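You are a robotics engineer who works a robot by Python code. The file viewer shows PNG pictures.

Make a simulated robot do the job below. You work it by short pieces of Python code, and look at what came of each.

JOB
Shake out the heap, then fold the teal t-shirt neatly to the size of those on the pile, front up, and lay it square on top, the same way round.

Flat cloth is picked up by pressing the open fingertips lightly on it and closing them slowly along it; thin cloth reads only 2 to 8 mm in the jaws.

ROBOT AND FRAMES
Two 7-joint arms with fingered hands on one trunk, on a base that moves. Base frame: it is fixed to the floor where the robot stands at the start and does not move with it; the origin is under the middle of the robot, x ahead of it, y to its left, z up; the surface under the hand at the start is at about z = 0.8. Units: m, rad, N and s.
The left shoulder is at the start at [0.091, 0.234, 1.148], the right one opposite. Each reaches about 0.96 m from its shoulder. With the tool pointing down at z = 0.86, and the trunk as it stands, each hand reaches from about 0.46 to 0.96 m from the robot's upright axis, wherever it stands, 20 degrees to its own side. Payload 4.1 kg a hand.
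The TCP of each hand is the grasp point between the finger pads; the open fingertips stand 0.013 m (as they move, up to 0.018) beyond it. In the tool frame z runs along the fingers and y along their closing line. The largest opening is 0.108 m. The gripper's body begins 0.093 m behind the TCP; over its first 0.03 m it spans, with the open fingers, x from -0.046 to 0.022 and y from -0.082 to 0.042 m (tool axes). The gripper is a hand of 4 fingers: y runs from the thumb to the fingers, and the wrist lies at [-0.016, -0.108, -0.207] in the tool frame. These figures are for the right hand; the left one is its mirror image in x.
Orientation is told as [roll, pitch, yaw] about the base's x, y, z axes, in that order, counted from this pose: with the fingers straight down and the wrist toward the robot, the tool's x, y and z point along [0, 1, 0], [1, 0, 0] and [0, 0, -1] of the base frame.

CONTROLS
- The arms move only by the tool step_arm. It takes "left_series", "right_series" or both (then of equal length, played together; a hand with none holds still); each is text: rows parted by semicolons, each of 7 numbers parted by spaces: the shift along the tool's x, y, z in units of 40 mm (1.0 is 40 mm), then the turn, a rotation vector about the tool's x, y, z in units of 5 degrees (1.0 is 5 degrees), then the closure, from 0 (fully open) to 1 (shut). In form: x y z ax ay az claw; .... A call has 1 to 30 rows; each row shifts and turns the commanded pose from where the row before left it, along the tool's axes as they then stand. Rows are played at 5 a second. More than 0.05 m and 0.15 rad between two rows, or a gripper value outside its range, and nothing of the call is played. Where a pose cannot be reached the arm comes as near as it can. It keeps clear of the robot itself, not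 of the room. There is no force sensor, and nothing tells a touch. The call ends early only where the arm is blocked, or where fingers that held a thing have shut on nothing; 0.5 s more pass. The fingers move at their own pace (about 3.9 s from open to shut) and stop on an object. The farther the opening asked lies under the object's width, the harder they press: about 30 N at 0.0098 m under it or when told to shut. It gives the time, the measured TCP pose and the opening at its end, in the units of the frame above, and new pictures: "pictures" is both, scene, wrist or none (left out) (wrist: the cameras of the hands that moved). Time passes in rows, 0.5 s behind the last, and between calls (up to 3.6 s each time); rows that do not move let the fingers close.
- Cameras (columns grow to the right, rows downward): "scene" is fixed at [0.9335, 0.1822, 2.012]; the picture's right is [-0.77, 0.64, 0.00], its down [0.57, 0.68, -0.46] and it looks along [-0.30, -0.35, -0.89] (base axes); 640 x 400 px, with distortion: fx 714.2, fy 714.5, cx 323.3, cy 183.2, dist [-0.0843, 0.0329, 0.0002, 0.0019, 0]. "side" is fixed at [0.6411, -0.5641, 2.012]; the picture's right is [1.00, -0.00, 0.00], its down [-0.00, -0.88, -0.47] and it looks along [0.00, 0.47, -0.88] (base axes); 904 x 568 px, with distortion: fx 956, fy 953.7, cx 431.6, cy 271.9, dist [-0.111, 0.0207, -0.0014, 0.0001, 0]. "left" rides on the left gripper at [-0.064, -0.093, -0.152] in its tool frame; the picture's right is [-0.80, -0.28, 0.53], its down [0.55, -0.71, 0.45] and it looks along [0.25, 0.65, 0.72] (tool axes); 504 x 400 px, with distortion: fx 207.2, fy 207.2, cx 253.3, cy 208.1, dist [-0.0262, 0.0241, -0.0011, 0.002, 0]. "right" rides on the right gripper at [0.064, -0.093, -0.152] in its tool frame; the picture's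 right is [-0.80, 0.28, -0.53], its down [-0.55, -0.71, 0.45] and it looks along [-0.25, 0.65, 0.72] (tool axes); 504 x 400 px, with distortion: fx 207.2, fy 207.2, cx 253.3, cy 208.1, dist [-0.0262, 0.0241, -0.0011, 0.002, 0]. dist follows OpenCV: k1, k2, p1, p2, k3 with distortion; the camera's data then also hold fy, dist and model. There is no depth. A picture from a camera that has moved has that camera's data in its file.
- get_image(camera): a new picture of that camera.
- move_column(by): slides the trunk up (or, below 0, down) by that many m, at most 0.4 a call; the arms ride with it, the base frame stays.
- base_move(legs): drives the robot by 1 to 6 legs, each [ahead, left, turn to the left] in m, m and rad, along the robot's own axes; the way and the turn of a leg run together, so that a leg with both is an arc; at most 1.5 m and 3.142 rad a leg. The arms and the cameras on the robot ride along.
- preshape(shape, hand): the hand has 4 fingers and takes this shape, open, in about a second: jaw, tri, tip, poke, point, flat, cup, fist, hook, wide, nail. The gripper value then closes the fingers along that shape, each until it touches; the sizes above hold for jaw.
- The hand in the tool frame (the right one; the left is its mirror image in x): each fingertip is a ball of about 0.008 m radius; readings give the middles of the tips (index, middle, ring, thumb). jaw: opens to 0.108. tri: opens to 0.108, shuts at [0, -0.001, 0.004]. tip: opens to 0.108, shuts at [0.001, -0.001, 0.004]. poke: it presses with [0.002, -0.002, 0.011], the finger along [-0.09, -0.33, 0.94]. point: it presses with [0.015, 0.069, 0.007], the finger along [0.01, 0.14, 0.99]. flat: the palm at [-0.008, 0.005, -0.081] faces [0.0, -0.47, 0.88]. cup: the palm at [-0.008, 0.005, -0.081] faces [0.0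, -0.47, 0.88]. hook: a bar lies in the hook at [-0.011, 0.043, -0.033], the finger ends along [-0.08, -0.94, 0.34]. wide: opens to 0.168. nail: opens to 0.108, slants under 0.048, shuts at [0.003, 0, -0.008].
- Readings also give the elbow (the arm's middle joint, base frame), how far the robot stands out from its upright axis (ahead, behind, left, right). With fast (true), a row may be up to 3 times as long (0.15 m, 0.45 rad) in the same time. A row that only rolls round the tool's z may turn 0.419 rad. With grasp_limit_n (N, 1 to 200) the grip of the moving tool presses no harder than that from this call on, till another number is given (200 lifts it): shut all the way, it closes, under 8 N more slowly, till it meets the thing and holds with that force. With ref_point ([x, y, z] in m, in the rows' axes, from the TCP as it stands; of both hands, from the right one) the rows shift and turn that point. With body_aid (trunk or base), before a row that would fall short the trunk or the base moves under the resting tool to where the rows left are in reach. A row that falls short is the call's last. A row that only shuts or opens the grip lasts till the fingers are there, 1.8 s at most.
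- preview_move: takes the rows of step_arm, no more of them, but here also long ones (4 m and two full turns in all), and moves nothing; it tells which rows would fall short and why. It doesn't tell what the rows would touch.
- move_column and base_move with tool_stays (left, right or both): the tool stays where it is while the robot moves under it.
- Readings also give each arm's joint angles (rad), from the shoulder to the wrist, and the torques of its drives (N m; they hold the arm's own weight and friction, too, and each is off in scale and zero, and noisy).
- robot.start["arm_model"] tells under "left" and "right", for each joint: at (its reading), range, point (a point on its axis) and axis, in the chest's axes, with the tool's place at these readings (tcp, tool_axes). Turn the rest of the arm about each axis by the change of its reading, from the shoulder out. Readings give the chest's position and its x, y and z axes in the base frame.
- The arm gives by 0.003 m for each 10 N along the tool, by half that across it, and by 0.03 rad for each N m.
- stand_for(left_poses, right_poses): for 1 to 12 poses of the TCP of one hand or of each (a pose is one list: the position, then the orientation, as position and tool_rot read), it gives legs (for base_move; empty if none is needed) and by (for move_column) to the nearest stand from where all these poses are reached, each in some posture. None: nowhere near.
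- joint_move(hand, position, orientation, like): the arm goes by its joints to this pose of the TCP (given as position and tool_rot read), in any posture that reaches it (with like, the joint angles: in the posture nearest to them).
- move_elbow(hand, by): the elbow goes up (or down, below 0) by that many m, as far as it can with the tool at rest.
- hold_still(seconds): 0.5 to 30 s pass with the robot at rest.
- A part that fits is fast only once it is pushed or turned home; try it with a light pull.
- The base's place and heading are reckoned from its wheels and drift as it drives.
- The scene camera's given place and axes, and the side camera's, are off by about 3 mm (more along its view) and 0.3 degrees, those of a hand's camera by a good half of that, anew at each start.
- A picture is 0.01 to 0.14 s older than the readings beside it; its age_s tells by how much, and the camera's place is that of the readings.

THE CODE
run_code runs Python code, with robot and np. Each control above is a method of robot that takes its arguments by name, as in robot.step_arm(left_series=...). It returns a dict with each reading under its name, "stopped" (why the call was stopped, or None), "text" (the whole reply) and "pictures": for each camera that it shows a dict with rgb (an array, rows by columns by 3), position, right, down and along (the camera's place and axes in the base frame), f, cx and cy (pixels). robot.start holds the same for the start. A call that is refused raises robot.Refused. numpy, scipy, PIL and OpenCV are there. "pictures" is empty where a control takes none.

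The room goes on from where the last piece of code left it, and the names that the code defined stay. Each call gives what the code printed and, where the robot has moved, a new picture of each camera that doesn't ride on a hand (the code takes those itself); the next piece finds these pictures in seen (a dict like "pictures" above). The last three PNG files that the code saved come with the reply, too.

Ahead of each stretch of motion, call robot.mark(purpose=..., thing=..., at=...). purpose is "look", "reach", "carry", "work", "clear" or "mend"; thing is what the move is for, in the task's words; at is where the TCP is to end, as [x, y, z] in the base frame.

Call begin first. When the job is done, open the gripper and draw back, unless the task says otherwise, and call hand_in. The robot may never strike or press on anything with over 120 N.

Request:
begin()

```text
The code runs in /workdir/runs/start0.
t: 0.0
left_position: [0.6607, 0.1355, 1.1175]
left_tool_rot: [0.0, 0.0, 0.002]
left_grip_width: 0.1078
left_shape: jaw
left_fingertips: [[-0.0086, 0.0617, 0.0037], [0.0098, 0.0625, 0.0035], [0.0287, 0.0617, 0.0002], [0.0068, -0.0616, 0.0024]]
left_joint angles: [1.358, 0.855, -0.768, 1.986, 1.079, -1.806, 1.213]
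left_joint torques: [22.03, 8.87, 8.23, -0.71, -1.61, 0.33, 0.07]
left_elbow: [0.425, 0.424, 1.155]
right_position: [0.4853, -0.3732, 1.0941]
right_tool_rot: [-0.002, 0.002, 0.003]
right_grip_width: 0.1079
right_shape: jaw
right_fingertips: [[0.0095, 0.0609, 0.0034], [-0.01, 0.0623, 0.0036], [-0.028, 0.0616, 0.0001], [-0.0067, -0.0608, 0.0022]]
right_joint angles: [0.604, 1.749, -0.148, 2.053, -1.566, 1.33, -2.499]
right_joint torques: [13.31, 12.14, 6.51, -3.04, 0.22, -0.54, -0.03]
right_elbow: [0.137, -0.608, 1.224]
trunk travel left (down, up): [-0.638, 0.302]
robot x, y, heading: [-0.0021, 0.0033, -0.003]
stands out: [0.74, 0.29, 0.5, 0.69]
chest position: [0.0041, -0.0013, 1.131]
chest axes: [[1.0, 0.0, -0.0036], [0.0, 1.0, 0.0011], [0.0036, -0.0011, 1.0]]
at 0 s; pictures: scene, side
```

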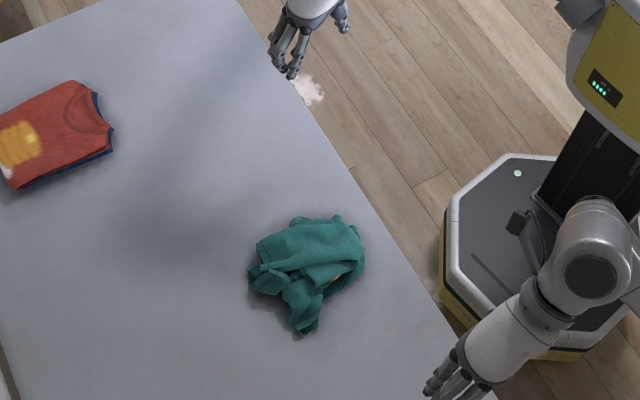

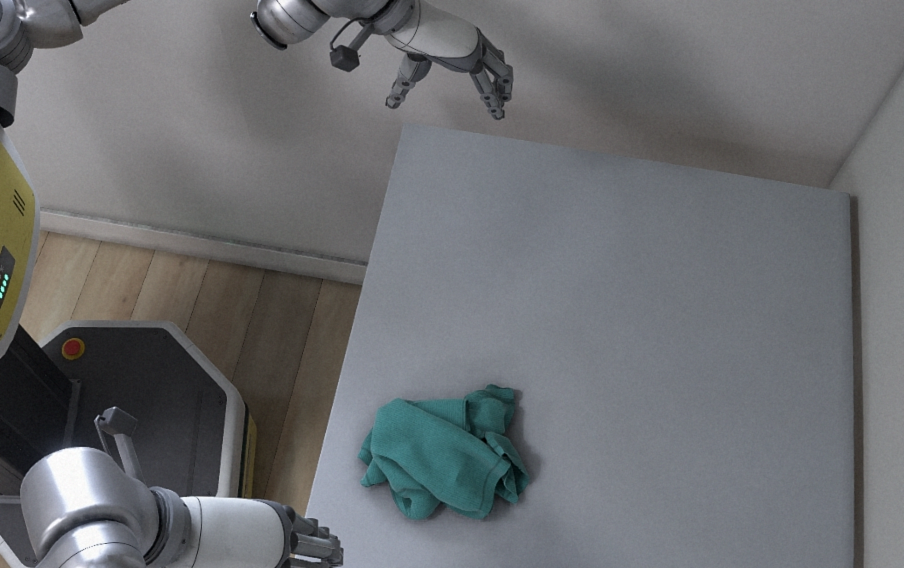

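```python
import numpy as np, cv2, json
from PIL import Image
S=robot.start
print(S.keys())
for k,v in S['pictures'].items():
    print(k,{a:(b if a!='rgb' else b.shape) for a,b in v.items()})
print(S['arm_model'])
print(S['text'])
for c in ['left','right']:
    r=robot.get_image(camera=c)
    for k,v in r['pictures'].items():
        print(k,{a:(b if a!='rgb' else b.shape) for a,b in v.items()})
        Image.fromarray(v['rgb']).resize((1008,800),Image.LANCZOS).save(f'{k}.png')
```

```text
dict_keys(['stopped', 'text', 't', 'left_position', 'left_tool_rot', 'left_grip_width', 'left_shape', 'left_fingertips', 'left_joint angles', 'left_joint torques', 'left_elbow', 'right_position', 'right_tool_rot', 'right_grip_width', 'right_shape', 'right_fingertips', 'right_joint angles', 'right_joint torques', 'right_elbow', 'trunk travel left (down, up)', 'robot x, y, heading', 'stands out', 'chest position', 'chest axes', 'pictures', 'arm_model'])
scene {'position': array([0.9335, 0.1822, 2.012 ]), 'right': array([-0.7677,  0.6408,  0.    ]), 'down': array([ 0.5682,  0.6808, -0.4623]), 'along': array([-0.2962, -0.3549, -0.8867]), 'f': 714.2, 'cx': 323.3, 'cy': 183.2, 'fy': 714.5, 'dist': array([-0.0843,  0.0329,  0.0002,  0.0019,  0.    ]), 'model': 'radial', 'age_s': 0.05, 'rgb': (400, 640, 3)}
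right {'position': array([ 0.3923, -0.3087,  1.245 ]), 'right': array([ 0.2861, -0.7962,  0.5332]), 'down': array([-0.7047, -0.5519, -0.4459]), 'along': array([ 0.6493, -0.2481, -0.719 ]), 'f': 207.2, 'cx': 253.3, 'cy': 208.1, 'fy': 207.2, 'dist': array([-0.0262,  0.0241, -0.0011,  0.002 ,  0.    ]), 'model': 'radial', 'age_s': 0.023, 'rgb': (400, 504, 3)}
left {'position': array([0.5679, 0.0711, 1.269 ]), 'right': array([-0.2821, -0.7985, -0.5318]), 'down': array([-0.7068,  0.5478, -0.4474]), 'along': array([ 0.6486,  0.2496, -0.7189]), 'f': 207.2, 'cx': 253.3, 'cy': 208.1, 'fy': 207.2, 'dist': array([-0.0262,  0.0241, -0.0011,  0.002 ,  0.    ]), 'model': 'radial', 'age_s': 0.029, 'rgb': (400, 504, 3)}
side {'position': array([ 0.6411, -0.5641,  2.012 ]), 'right': array([ 1.    , -0.0025,  0.    ]), 'down': array([-0.0022, -0.8819, -0.4715]), 'along': array([ 0.0012,  0.4715, -0.8819]), 'f': 956.0, 'cx': 431.6, 'cy': 271.9, 'fy': 953.7, 'dist': array([-1.11e-01,  2.07e-02, -1.40e-03,  1.00e-04,  0.00e+00]), 'model': 'radial', 'age_s': 0.042, 'rgb': (568, 904, 3)}
{'left': {'at': [1.35769, 0.85573, -0.76829, 1.98618, 1.07931, -1.80729, 1.21283], 'range': [[-1.15192, 2.96706], [-0.40143, 2.56563], [-2.56563, 2.56563], [0.03491, 2.51327], [-2.86234, 2.86234], [-2.00713, 2.00713], [-3.00197, 3.00197]], 'point': [[0.0659, 0.1669, 0.0004], [0.0871, 0.2355, 0.0167], [0.1825, 0.2994, 0.0152], [0.4211, 0.4251, 0.0251], [0.4653, 0.3356, 0.0718], [0.543, 0.1544, 0.1974], [0.5764, 0.1544, 0.1537]], 'axis': [[0.0011, -0.9557, -0.2945], [0.208, -0.2878, 0.9348], [-0.8304, -0.557, 0.0133], [0.2271, -0.3602, -0.9048], [-0.1304, 0.9095, -0.3948], [-0.7437, -0.3531, -0.5677], [-0.6069, 0.0004, 0.7948]], 'slides': [False, False, False, False, False, False, False], 'tcp': [0.6526, 0.138,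 -0.0088], 'tool_axes': [[-0.0021, 1.0, -0.0021], [1.0, 0.0021, 0.0064], [0.0064, -0.0021, -1.0]]}, 'right': {'at': [0.60423, 1.74812, -0.14765, 2.05286, -1.56504, 1.32959, -2.50018], 'range': [[-1.15192, 2.96706], [-0.40143, 2.56563], [-2.56563, 2.56563], [0.03491, 2.51327], [-2.86234, 2.86234], [-2.00713, 2.00713], [-3.00197, 3.00197]], 'point': [[0.0659, -0.1644, 0.0007], [0.0782, -0.2369, 0.0045], [0.0861, -0.3492, 0.0273], [0.1328, -0.6065, 0.0938], [0.2283, -0.5699, 0.135], [0.368, -0.3867, 0.174], [0.4014, -0.3867, 0.1303]], 'axis': [[-0.0011, -0.955, 0.2966], [-0.821, -0.1685, -0.5455], [0.0688, -0.9777, 0.1984], [-0.4399, 0.1488, 0.8857], [0.7615, 0.5845, 0.28], [-0.4785, 0.7984, -0.3654], [0.6064, -0.0004, -0.7952]], 'slides': [False, False, False, False, False, False, False], 'tcp': [0.4774, -0.3708, -0.0323], 'tool_axes': [[-0.0034, 1.0, -0.0032], [1.0, 0.0034, 0.0057], [0.0057, -0.0032, -1.0]]}}
t: 0.0
left_position: [0.6607, 0.1355, 1.1175]
left_tool_rot: [0.0, 0.0, 0.002]
left_grip_width: 0.1078
left_shape: jaw
left_fingertips: [[-0.0086, 0.0617, 0.0037], [0.0098, 0.0625, 0.0035], [0.0287, 0.0617, 0.0002], [0.0068, -0.0616, 0.0024]]
left_joint angles: [1.358, 0.855, -0.768, 1.986, 1.079, -1.806, 1.213]
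left_joint torques: [22.03, 8.87, 8.23, -0.71, -1.61, 0.33, 0.07]
left_elbow: [0.425, 0.424, 1.155]
right_position: [0.4853, -0.3732, 1.0941]
right_tool_rot: [-0.002, 0.002, 0.003]
right_grip_width: 0.1079
right_shape: jaw
right_fingertips: [[0.0095, 0.0609, 0.0034], [-0.01, 0.0623, 0.0036], [-0.028, 0.0616, 0.0001], [-0.0067, -0.0608, 0.0022]]
right_joint angles: [0.604, 1.749, -0.148, 2.053, -1.566, 1.33, -2.499]
right_joint torques: [13.31, 12.14, 6.51, -3.04, 0.22, -0.54, -0.03]
right_elbow: [0.137, -0.608, 1.224]
trunk travel left (down, up): [-0.638, 0.302]
robot x, y, heading: [-0.0021, 0.0033, -0.003]
stands out: [0.74, 0.29, 0.5, 0.69]
chest position: [0.0041, -0.0013, 1.131]
chest axes: [[1.0, 0.0, -0.0036], [0.0, 1.0, 0.0011], [0.0036, -0.0011, 1.0]]
left {'position': array([0.5679, 0.0711, 1.269 ]), 'right': array([-0.2821, -0.7985, -0.5318]), 'down': array([-0.7068,  0.5478, -0.4474]), 'along': array([ 0.6486,  0.2496, -0.7189]), 'f': 207.2, 'cx': 253.3, 'cy': 208.1, 'fy': 207.2, 'dist': array([-0.0262,  0.0241, -0.0011,  0.002 ,  0.    ]), 'model': 'radial', 'age_s': 0.029, 'rgb': (400, 504, 3)}
right {'position': array([ 0.3923, -0.3087,  1.245 ]), 'right': array([ 0.2861, -0.7962,  0.5332]), 'down': array([-0.7047, -0.5519, -0.4459]), 'along': array([ 0.6493, -0.2481, -0.719 ]), 'f': 207.2, 'cx': 253.3, 'cy': 208.1, 'fy': 207.2, 'dist': array([-0.0262,  0.0241, -0.0011,  0.002 ,  0.    ]), 'model': 'radial', 'age_s': 0.023, 'rgb': (400, 504, 3)}
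at 0 s; pictures: left.png, right.png
```

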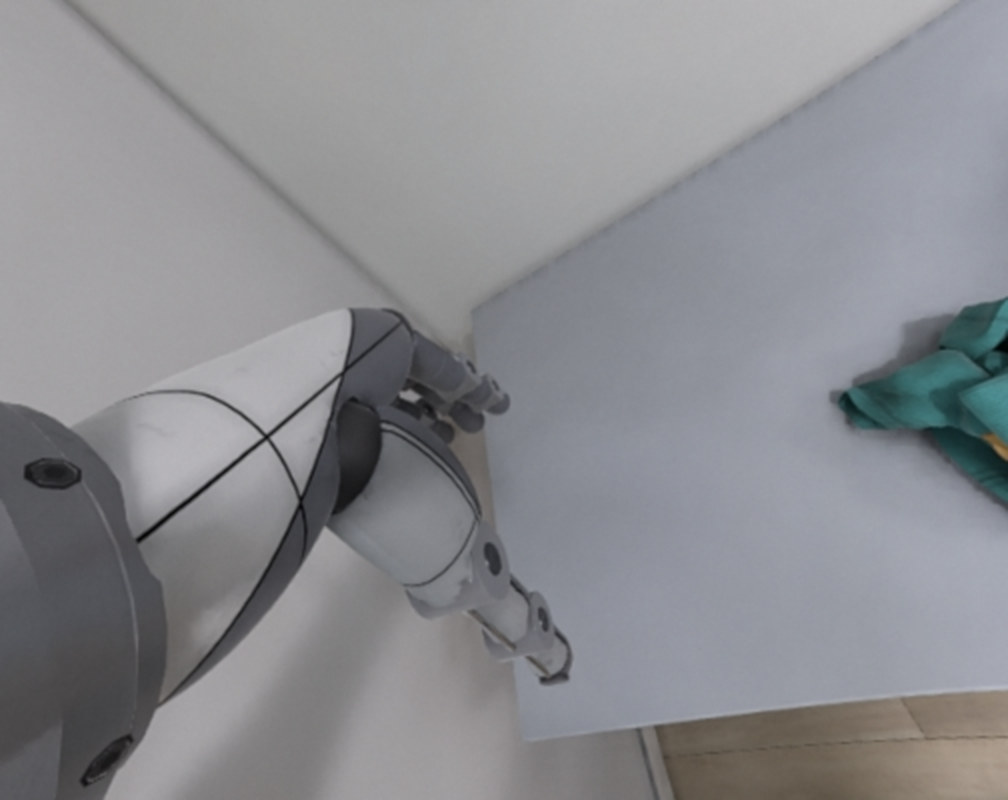

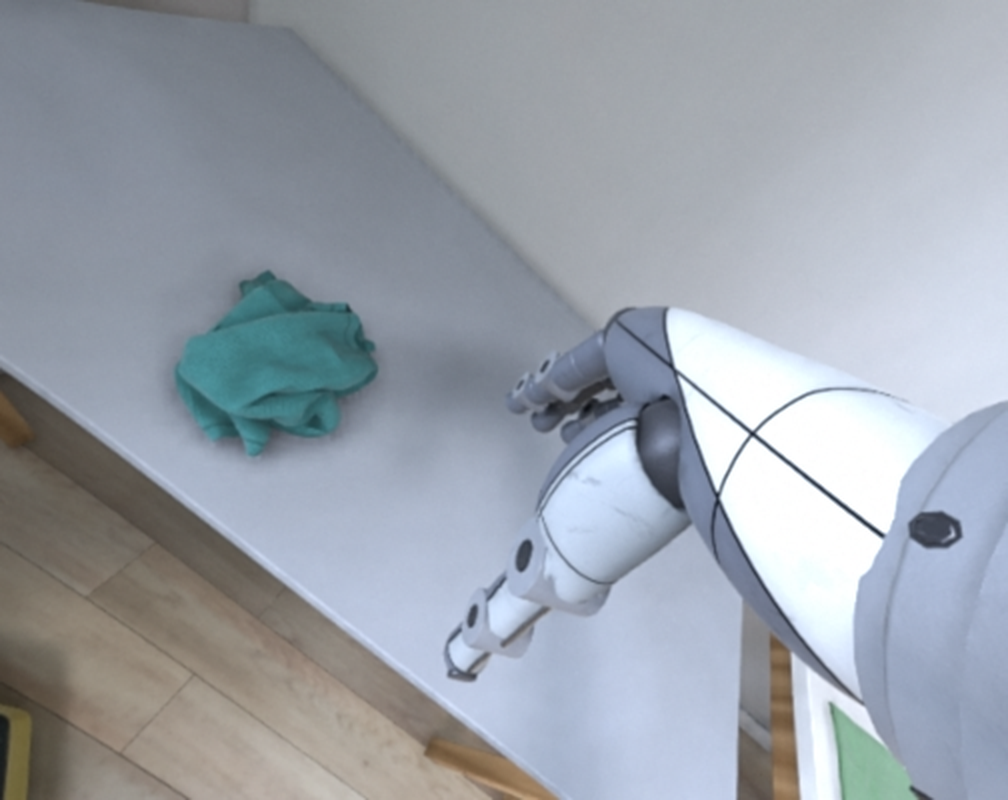

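```python
from scipy.spatial.transform import Rotation as Rot
def camR(c):
    return np.array([c['right'],c['down'],c['along']],float)
def camK(c):
    return np.array([[c['f'],0,c['cx']],[0,c.get('fy',c['f']),c['cy']],[0,0,1.]])
def proj(c,P):
    P=np.atleast_2d(np.array(P,float))
    q=(P-c['position'])@camR(c).T
    x=q[:,0]/q[:,2];y=q[:,1]/q[:,2]
    k1,k2,p1,p2,k3=c['dist']
    r2=x*x+y*y
    f=1+k1*r2+k2*r2**2+k3*r2**3
    xd=x*f+2*p1*x*y+p2*(r2+2*x*x); yd=y*f+p1*(r2+2*y*y)+2*p2*x*y
    uv=np.stack([c['f']*xd+c['cx'],c['fy']*yd+c['cy']],1)
    uv[(q[:,2]<=0.01)|(r2>3.5 if c['f']<300 else r2>0.6)]=-1e4
    return uv
def ray(c,u,v):
    p=cv2.undistortPoints(np.array([[[u,v]]],float),camK(c),np.array(c['dist'],float))[0,0]
    d=np.array([p[0],p[1],1.])@camR(c)
    return d/np.linalg.norm(d)
def unp(c,u,v,z=0.8):
    d=ray(c,u,v); o=np.array(c['position'])
    return o+d*(z-o[2])/d[2]
def tri(obs):
    A=np.zeros((3,3));b=np.zeros(3)
    for c,u,v in obs:
        d=ray(c,u,v);M=np.eye(3)-np.outer(d,d);A+=M;b+=M@np.array(c['position'])
    P=np.linalg.solve(A,b)
    res=[np.linalg.norm(np.cross(ray(c,u,v),P-c['position'])) for c,u,v in obs]
    return P,np.round(res,4)
def ortho(c,x0,x1,y0,y1,z=0.8,s=1000,grid=0.1,label=True):
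    # picture: up = +x, left = +y
    H=int(round((x1-x0)*s));W=int(round((y1-y0)*s))
    xs=x1-(np.arange(H)+.5)/s; ys=y1-(np.arange(W)+.5)/s
    X,Y=np.meshgrid(xs,ys,indexing='ij')
    uv=proj(c,np.stack([X.ravel(),Y.ravel(),np.full(X.size,z)],1)).astype(np.float32)
    im=cv2.remap(c['rgb'],uv[:,0].reshape(H,W),uv[:,1].reshape(H,W),cv2.INTER_CUBIC)
    im=np.ascontiguousarray(im)
    if grid:
        ov=im.copy()
        for x in np.arange(np.ceil(x0/grid-1e-6)*grid,x1+1e-6,grid):
            r=int((x1-x)*s);cv2.line(ov,(0,r),(W,r),(255,255,0),1)
        for y in np.arange(np.ceil(y0/grid-1e-6)*grid,y1+1e-6,grid):
            r=int((y1-y)*s);cv2.line(ov,(r,0),(r,H),(255,255,0),1)
        im=cv2.addWeighted(im,0.75,ov,0.25,0)
        for x in np.arange(np.ceil(x0/grid-1e-6)*grid,x1+1e-6,grid):
            r=int((x1-x)*s);cv2.putText(im,f'{x:.2f}',(2,r-2),0,0.4,(255,255,0),1)
        for y in np.arange(np.ceil(y0/grid-1e-6)*grid,y1+1e-6,grid):
            r=int((y1-y)*s);cv2.putText(im,f'{y:.2f}',(r+2,12),0,0.4,(255,255,0),1)
    return im
def save(im,n): Image.fromarray(im).save(n)
def crop(c,u0,v0,u1,v1,k=4,gam=1.0,ticks=20):
    im=c['rgb'][v0:v1,u0:u1]
    im=cv2.resize(im,None,fx=k,fy=k,interpolation=cv2.INTER_CUBIC)
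    if gam!=1: im=(255*(im/255.)**gam).astype(np.uint8)
    im=np.ascontiguousarray(im)
    for u in range((u0//ticks+1)*ticks,u1,ticks):
        x=int((u-u0+.5)*k);cv2.line(im,(x,0),(x,6),(255,255,0),1);cv2.putText(im,str(u),(x-10,18),0,0.35,(255,255,0),1)
    for v in range((v0//ticks+1)*ticks,v1,ticks):
        y=int((v-v0+.5)*k);cv2.line(im,(0,y),(6,y),(255,255,0),1);cv2.putText(im,str(v),(8,y+4),0,0.35,(255,255,0),1)
    return im
P0=S['pictures']
save(ortho(P0['scene'],0.2,1.4,-1.1,0.6,s=700),'o1.png')
save(ortho(P0['side'],0.2,1.4,-1.1,0.6,s=700),'o2.png')
save(ortho(P0['right'],0.2,1.4,-1.1,0.6,s=700),'o3.png')
```

```text
at 0 s; pictures: o1.png, o2.png, o3.png
```

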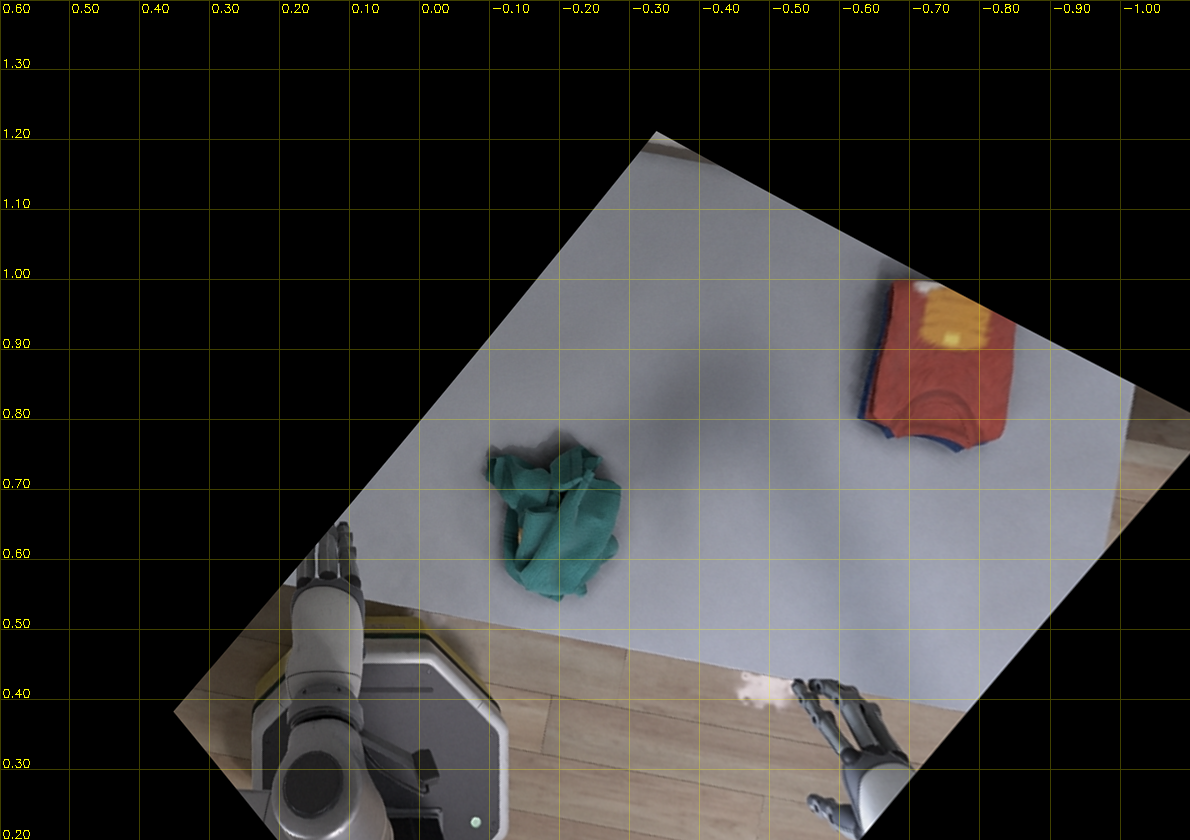

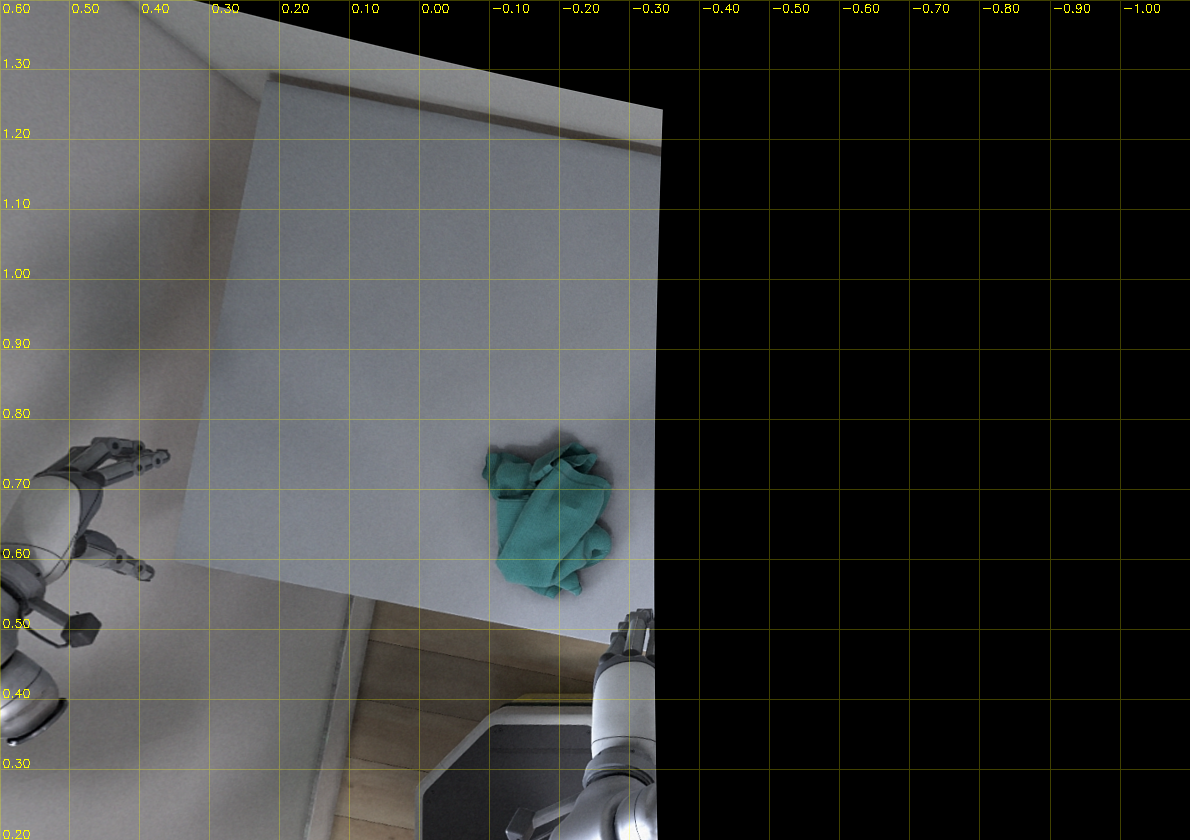

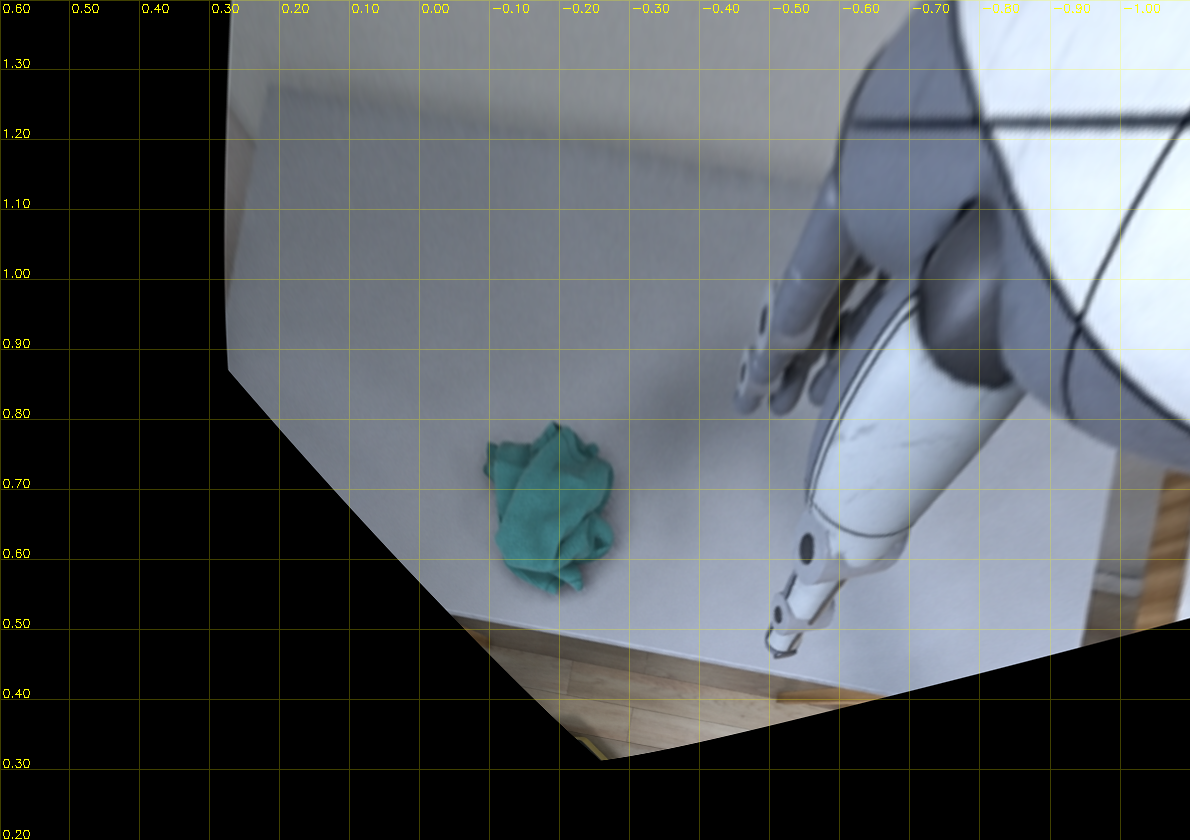

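```python
def avg(cam,n=6):
    ims=[];
    for i in range(n):
        c=robot.get_image(camera=cam)['pictures'][cam]; ims.append(c['rgb'].astype(float))
    c=dict(c);c['rgb']=np.clip(np.mean(ims,0),0,255).astype(np.uint8);return c
sc=avg('scene');sd=avg('side');rt=avg('right');lf=avg('left')
C0=dict(scene=sc,side=sd,right=rt,left=lf)
save(crop(sc,230,195,390,350,6,0.7),'a.png')
save(crop(sd,345,370,545,535,5,0.7),'b.png')
save(crop(sc,0,60,140,210,6,0.8),'c.png')
```

```text
at 0 s; pictures: a.png, b.png, c.png
```

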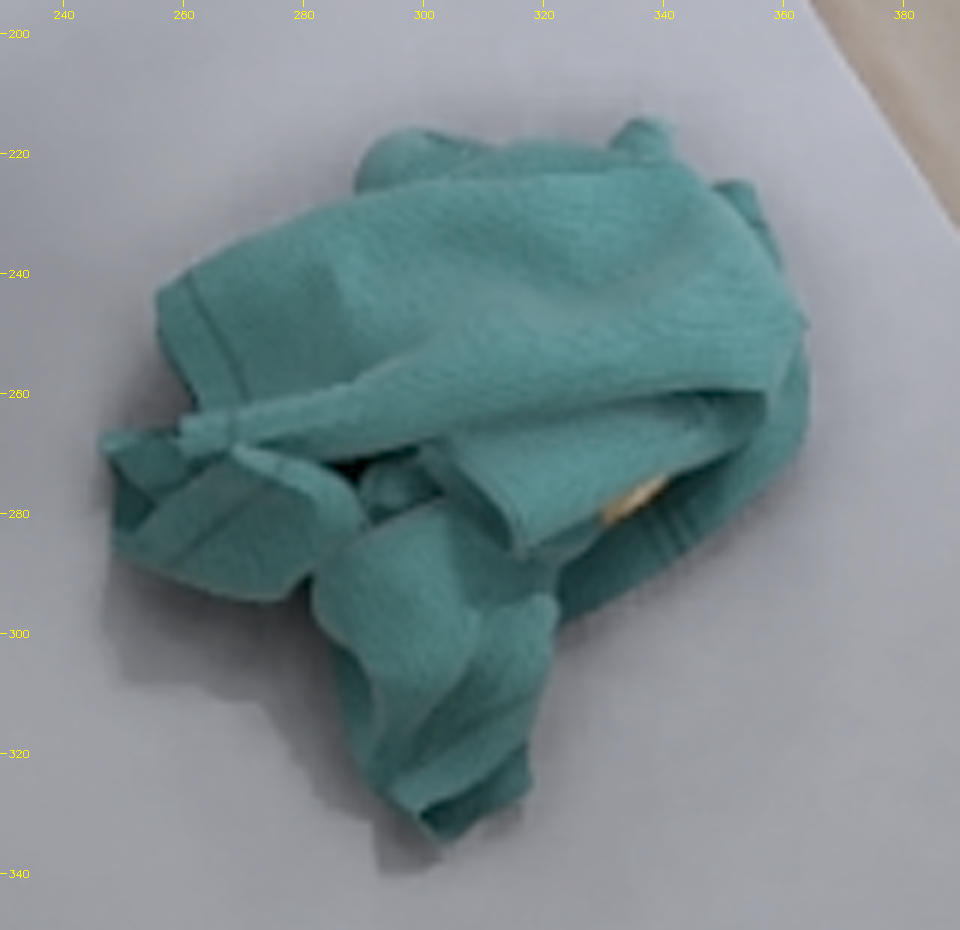

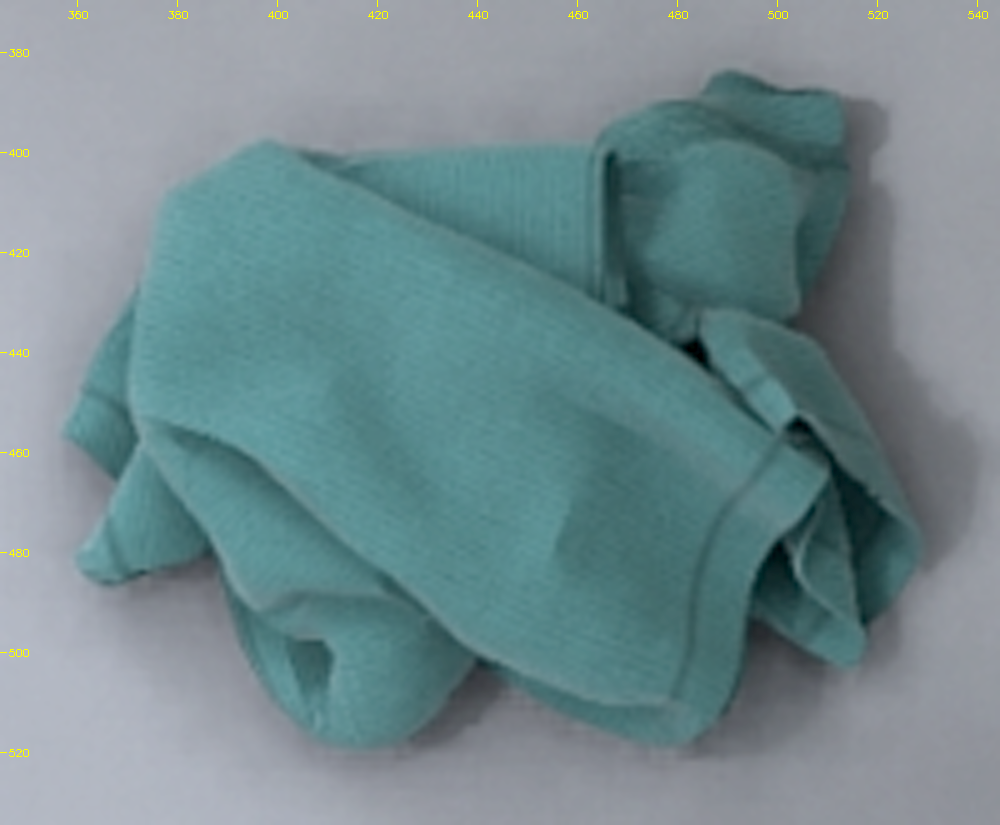

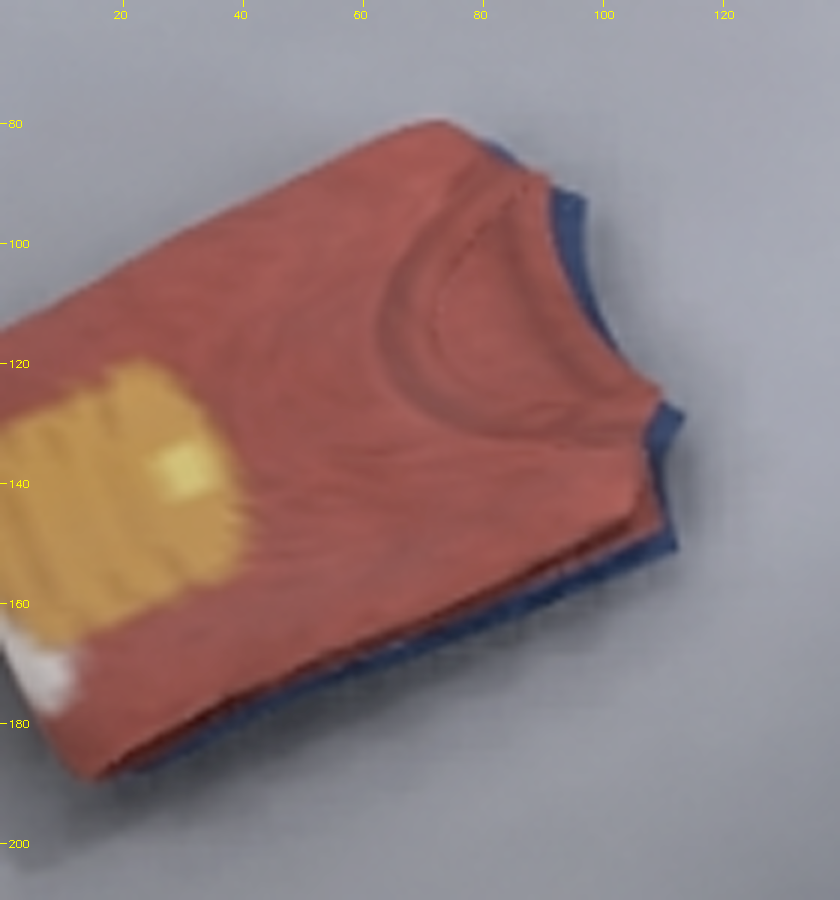

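```python
sc=avg('scene',16);sd=avg('side',16)
C0['scene']=sc;C0['side']=sd
def enh(im,lo=1,hi=99.5,sharp=1.0):
    g=im.astype(np.float32)
    b=cv2.GaussianBlur(g,(0,0),6)
    g=g+sharp*(g-b)
    a,bb=np.percentile(g,[lo,hi])
    return np.clip((g-a)/(bb-a)*255,0,255).astype(np.uint8)
save(enh(crop(sd,440,375,540,530,8,0.8,10)),'a.png')
save(enh(crop(sc,238,225,345,342,9,0.7,10)),'b.png')
for n,a,b in [('A',(256,243),(482,517)),('B',(260,265),(510,460)),('C',(268,268),(503,453)),('D',(247,267),(515,501)),('E',(249,285),(528,480)),('F',(285,278),(488,433)),('sl',(316,286),(465,400)),('tip',(303,334),(512,390)),('s2',(336,215),(364,484)),('s3',(353,225),(358,456))]:
    P,r=tri([(sc,*a),(sd,*b)]);print(n,P.round(3),r)
print('wall',unp(sd,45,232,0).round(3),unp(sd,360,285,0).round(3))
print('base',[unp(sc,*p,0.28).round(3) for p in [(449,200),(449,283),(506,155),(505,350)]])
print('base side',[unp(sd,*p,0.28).round(3) for p in [(172,323),(243,403),(70,322),(238,495)]])
print('table',[unp(sd,*p,0.8).round(3) for p in [(403,124),(850,194),(305,517),(853,560)]],[unp(sc,*p,0.8).round(3) for p in [(238,2),(495,395),(0,42),(100,2)]])
save(enh(crop(rt,70,120,210,240,7,0.8,10)),'c.png')
```

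```text
A [ 0.706 -0.277  0.824] [0.0014 0.0014]
B [ 0.738 -0.22   0.88 ] [0.0002 0.0002]
C [ 0.73  -0.209  0.874] [0.0004 0.0004]
D [ 0.747 -0.255  0.816] [0.0005 0.0005]
E [ 0.765 -0.226  0.813] [0.0009 0.0009]
F [ 0.714 -0.18   0.862] [0.0016 0.0016]
sl [ 0.685 -0.135  0.863] [0.0001 0.0001]
tip [ 0.748 -0.099  0.806] [0.0028 0.0028]
s2 [ 0.556 -0.232  0.813] [0.001 0.001]
s3 [ 0.547 -0.195  0.816] [0.0003 0.0003]
wall [-0.318  0.626  0.   ] [0.474 0.477 0.   ]
base [array([ 0.127, -0.254,  0.28 ]), array([ 0.293, -0.084,  0.28 ]), array([-0.096, -0.251,  0.28 ]), array([0.309, 0.129, 0.28 ])]
base side [array([0.12 , 0.246, 0.28 ]), array([0.279, 0.076, 0.28 ]), array([-0.091,  0.248,  0.28 ]), array([ 0.285, -0.105,  0.28 ])]
table [array([0.598, 0.348, 0.8  ]), array([1.287, 0.218, 0.8  ]), array([ 0.48 , -0.271,  0.8  ]), array([ 1.178, -0.335,  0.8  ])] [array([ 0.383, -0.773,  0.8  ]), array([0.564, 0.188, 0.8  ]), array([ 0.849, -1.023,  0.8  ]), array([ 0.62 , -0.976,  0.8  ])]
at 0 s; pictures: a.png, b.png, c.png
```

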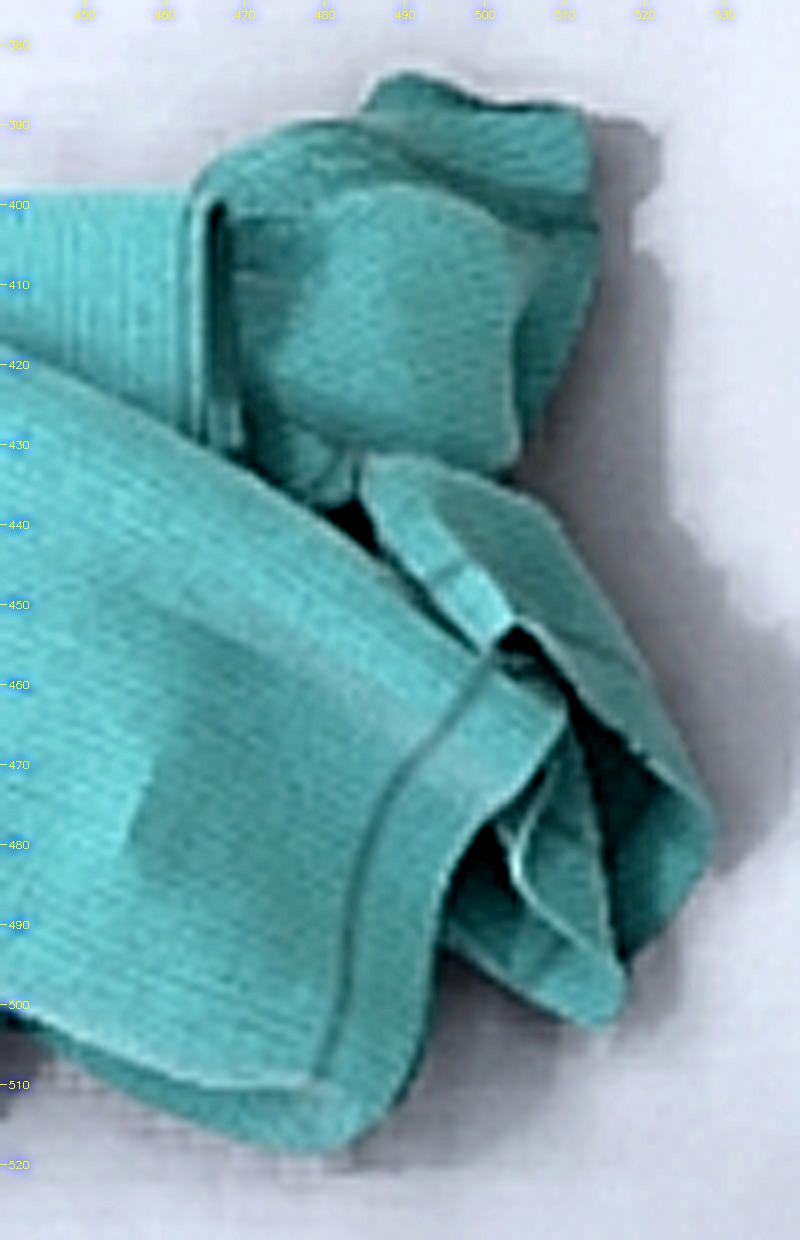

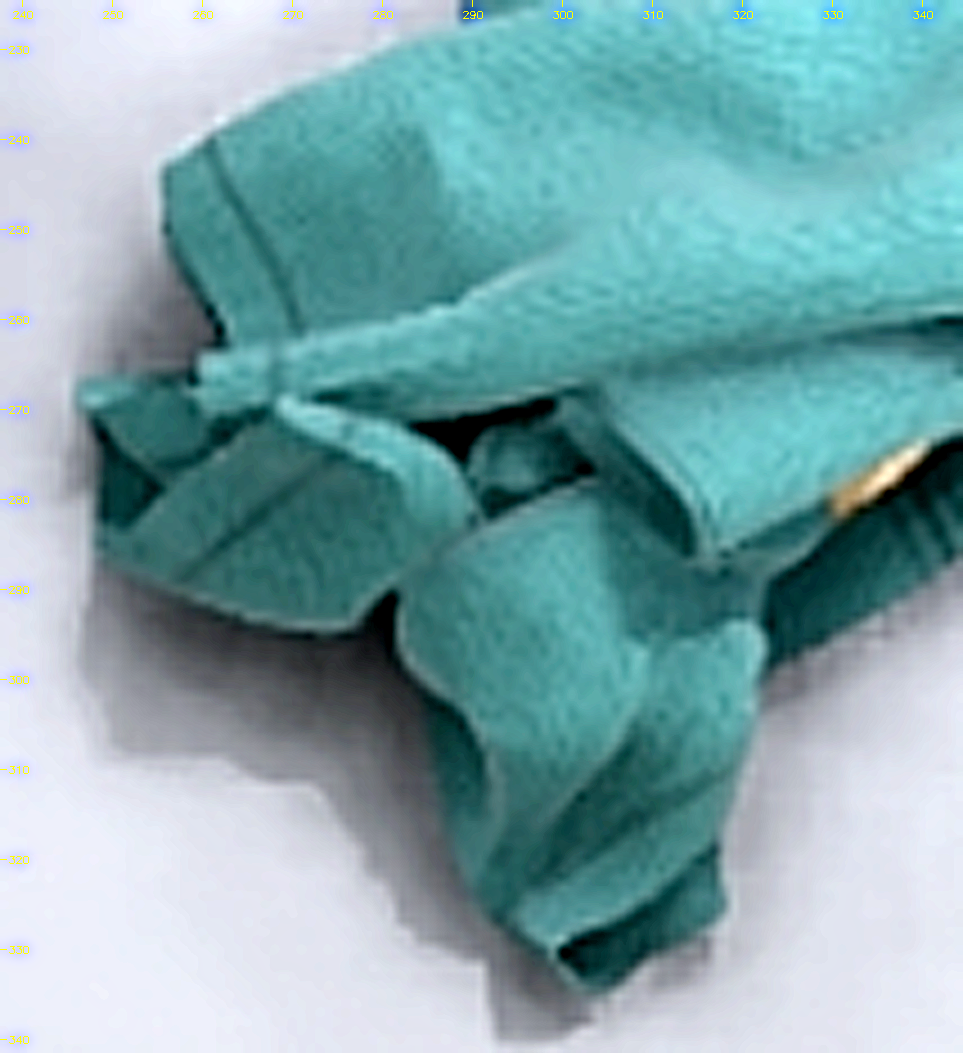

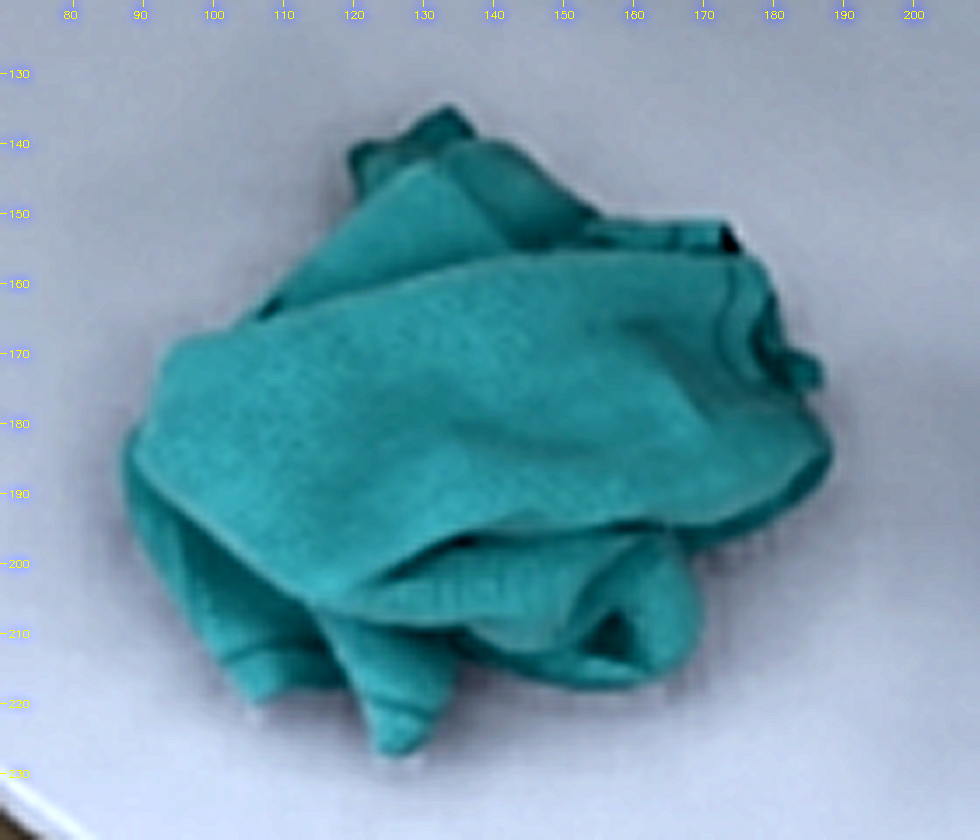

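```python
from scipy.optimize import least_squares
def edge_pts(c,A,B,z=0.8,n=30,hw=0.02):
    A=np.array(A);B=np.array(B);d=(B-A)/np.linalg.norm(B-A);nrm=np.array([-d[1],d[0]])
    out=[]
    g=cv2.GaussianBlur(c['rgb'].astype(np.float32),(0,0),0.7)
    ts=np.linspace(-hw,hw,161)
    for s in np.linspace(0,1,n):
        P=A+(B-A)*s
        pts=np.c_[P[None]+ts[:,None]*nrm,np.full(len(ts),z)]
        uv=proj(c,pts).astype(np.float32)
        H,W=g.shape[:2]
        if uv.min()<2 or uv[:,0].max()>W-3 or uv[:,1].max()>H-3: continue
        v=cv2.remap(g,uv[:,0][None],uv[:,1][None],cv2.INTER_CUBIC)[0]
        f=v[:,2]-0.6*v[:,0]
        gr=np.abs(np.gradient(cv2.GaussianBlur(f[None],(0,0),3)[0]))
        i=np.argmax(gr[10:-10])+10
        out.append(uv[i])
    return np.array(out)
fe=lambda y:(0.598+(y-0.348)*0.19,y)
E={}
E['scene']=edge_pts(sc,fe(0.0),fe(-0.44))
E['side']=edge_pts(sd,fe(0.05),fe(-0.25))
E['right']=edge_pts(rt,fe(-0.07),fe(-0.5))
E['left']=edge_pts(lf,fe(0.2),fe(-0.1))
for z in [0.79,0.8,0.81]:
    for k,e in E.items():
        P=np.array([unp(C0[k],*p,z) for p in e]);pf=np.polyfit(P[:,1]+0.15,P[:,0],1)
        print(z,k,len(P),np.degrees(np.arctan(pf[0])).round(2),pf[1].round(4),np.std(np.polyval(pf,P[:,1]+.15)-P[:,0]).round(4))
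print(tri([(sd,403,124),(lf,262,370)]),tri([(sd,850,194),(lf,236,155),(rt,146,14)]))
```

```text
0.79 scene 30 10.42 0.4968 0.0021
0.79 side 30 10.88 0.5006 0.0001
0.79 right 29 10.63 0.5041 0.0002
0.79 left 20 10.77 0.5054 0.0001
0.8 scene 30 10.42 0.4999 0.0021
0.8 side 30 10.88 0.5024 0.0001
0.8 right 29 10.63 0.5023 0.0001
0.8 left 20 10.77 0.5058 0.0001
0.81 scene 30 10.42 0.503 0.0021
0.81 side 30 10.88 0.5042 0.0001
0.81 right 29 10.63 0.5005 0.0001
0.81 left 20 10.77 0.5063 0.0001
(array([0.60003344, 0.34309576, 0.80847867]), array([0.0017, 0.0017])) (array([1.28854915, 0.21924181, 0.79678816]), array([0.0008, 0.0004, 0.0012]))
at 0 s; pictures: none, as the robot has not moved
```

```python
R0=np.array([[0,1,0],[1,0,0],[0,0,-1.]]).T
TH=np.radians(-10.75); OT=np.array([0.107,-0.200,0])
RT=Rot.from_euler('z',TH).as_matrix()
def T2B(p): return np.array(p,float)@RT.T+OT
def B2T(p): return (np.array(p,float)-OT)@RT
def Rb(rpy): return Rot.from_euler('xyz',rpy).as_matrix()@R0
def RTd(yaw=0,pitch=0,roll=0): # degrees, table frame; tilt about the tool's own heading, then yaw
    return Rot.from_euler('xyz',np.radians([roll,pitch,yaw])).as_matrix()@R0
def camT(c):
    c=dict(c);c['position']=B2T(c['position'])
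    for k in('right','down','along'): c[k]=np.array(c[k])@RT
    return c
last=S
def meas(h,r=None):
    r=r or last
    return B2T(r[h+'_position']),RT.T@Rb(r[h+'_tool_rot'])
def eul(R): return np.degrees(Rot.from_matrix(R@R0.T).as_euler('xyz'))[::-1].round(1)
def show(r=None):
    r=r or last
    print('t',r['t'],'stopped',r['stopped'])
    for h in('left','right'):
        p,R=meas(h,r)
        print(h,p.round(4),'ypr',eul(R),'w',r[h+'_grip_width'],'elb',B2T(r[h+'_elbow']).round(2),'q',np.round(r[h+'_joint angles'],2),'tau',r[h+'_joint torques'])
    x,y,a=r['robot x, y, heading'];print('base',B2T([x,y,0])[:2].round(4),round(np.degrees(a-TH),2),'chest z',r['chest position'][2])
robot.mark(purpose='reach',thing='teal t-shirt heap',at=[0.78,-0.19,1.117])
last=robot.base_move(legs=[[0.1276,-0.192,-0.1846]])
print(last['text']);show()
```

```text
t: 2.2
left_position: [0.7857, -0.1978, 1.1172]
left_tool_rot: [0.003, 0.003, -0.187]
left_grip_width: 0.1078
left_shape: jaw
left_fingertips: [[-0.0086, 0.0617, 0.0037], [0.0098, 0.0625, 0.0035], [0.0287, 0.0617, 0.0002], [0.0068, -0.0616, 0.0024]]
left_joint angles: [1.36, 0.855, -0.77, 1.984, 1.08, -1.808, 1.213]
left_joint torques: [21.17, 9.33, 8.14, -1.09, -1.52, 0.25, 0.17]
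left_elbow: [0.608, 0.13, 1.155]
right_position: [0.5178, -0.6643, 1.0932]
right_tool_rot: [0.002, 0.003, -0.187]
right_grip_width: 0.1079
right_shape: jaw
right_fingertips: [[0.0095, 0.0609, 0.0034], [-0.01, 0.0623, 0.0036], [-0.028, 0.0616, 0.0001], [-0.0067, -0.0608, 0.0022]]
right_joint angles: [0.606, 1.747, -0.148, 2.053, -1.564, 1.332, -2.499]
right_joint torques: [14.2, 12.88, 7.29, -2.78, 0.29, -0.58, 0.06]
right_elbow: [0.132, -0.828, 1.223]
trunk travel left (down, up): [-0.638, 0.302]
robot x, y, heading: [0.1116, -0.2057, -0.184]
stands out: [0.74, 0.29, 0.5, 0.69]
chest position: [0.1152, -0.2085, 1.131]
chest axes: [[0.9821, -0.1882, -0.0042], [0.1882, 0.9821, 0.0021], [0.0038, -0.0028, 1.0]]
t 2.2 stopped None
left [0.6664 0.1288 1.1172] ypr [0.  0.2 0.2] w 0.1078 elb [0.43 0.42 1.16] q [ 1.36  0.86 -0.77  1.98  1.08 -1.81  1.21] tau [21.17, 9.33, 8.14, -1.09, -1.52, 0.25, 0.17]
right [ 0.4902 -0.3795  1.0932] ypr [0.  0.2 0.1] w 0.1079 elb [ 0.14 -0.61  1.22] q [ 0.61  1.75 -0.15  2.05 -1.56  1.33 -2.5 ] tau [14.2, 12.88, 7.29, -2.78, 0.29, -0.58, 0.06]
base [ 0.0056 -0.0047] 0.21 chest z 1.131
at 2 s; pictures: scene, side
```

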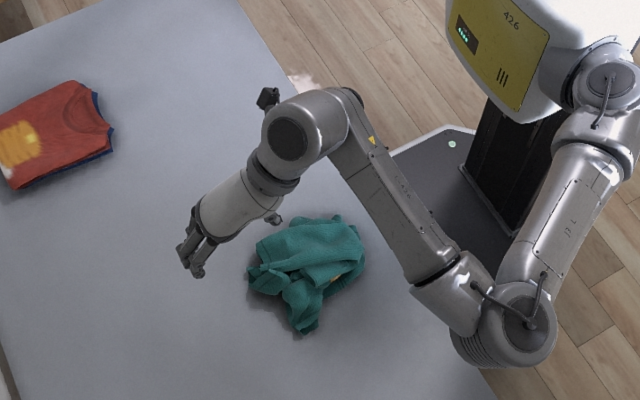

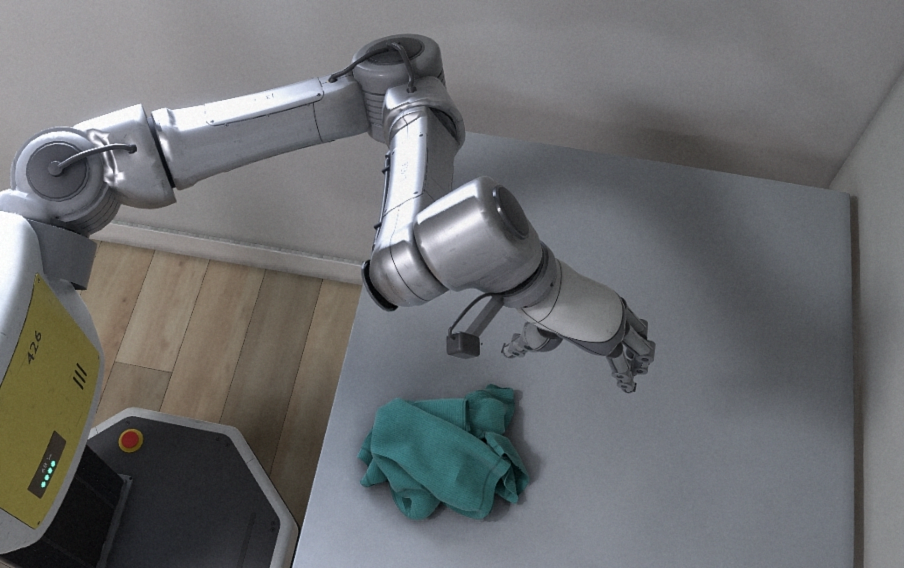

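```python
def snap(cams=('scene','side','left','right'),n=6):
    return {c:camT(avg(c,n)) for c in cams}
C=snap()
save(ortho(C['left'],0.3,1.15,-0.75,0.7,s=800),'o1.png')
save(ortho(C['right'],0.3,1.15,-0.75,0.7,s=800),'o2.png')
save(np.hstack([cv2.resize(C[k]['rgb'],None,fx=1.6,fy=1.6,interpolation=cv2.INTER_CUBIC) for k in('left','right')]),'o3.png')
for n,P in dict(A=[0.706,-0.277,0.824],B=[0.738,-0.22,0.88],tip=[0.748,-0.099,0.806],s2=[0.556,-0.232,0.813],s3=[0.547,-0.195,0.816],c=[0.598,0.348,0.8],c2=[1.287,0.218,.8],c3=[0.849,-1.023,.8]).items(): print(n,B2T(P).round(3))
```

```text
A [0.603 0.036 0.824]
B [0.624 0.098 0.88 ]
tip [0.611 0.219 0.806]
s2 [0.447 0.052 0.813]
s3 [0.431 0.087 0.816]
c [0.38 0.63 0.8 ]
c2 [1.081 0.631 0.8  ]
c3 [ 0.882 -0.67   0.8  ]
at 2 s; pictures: o1.png, o2.png, o3.png
```

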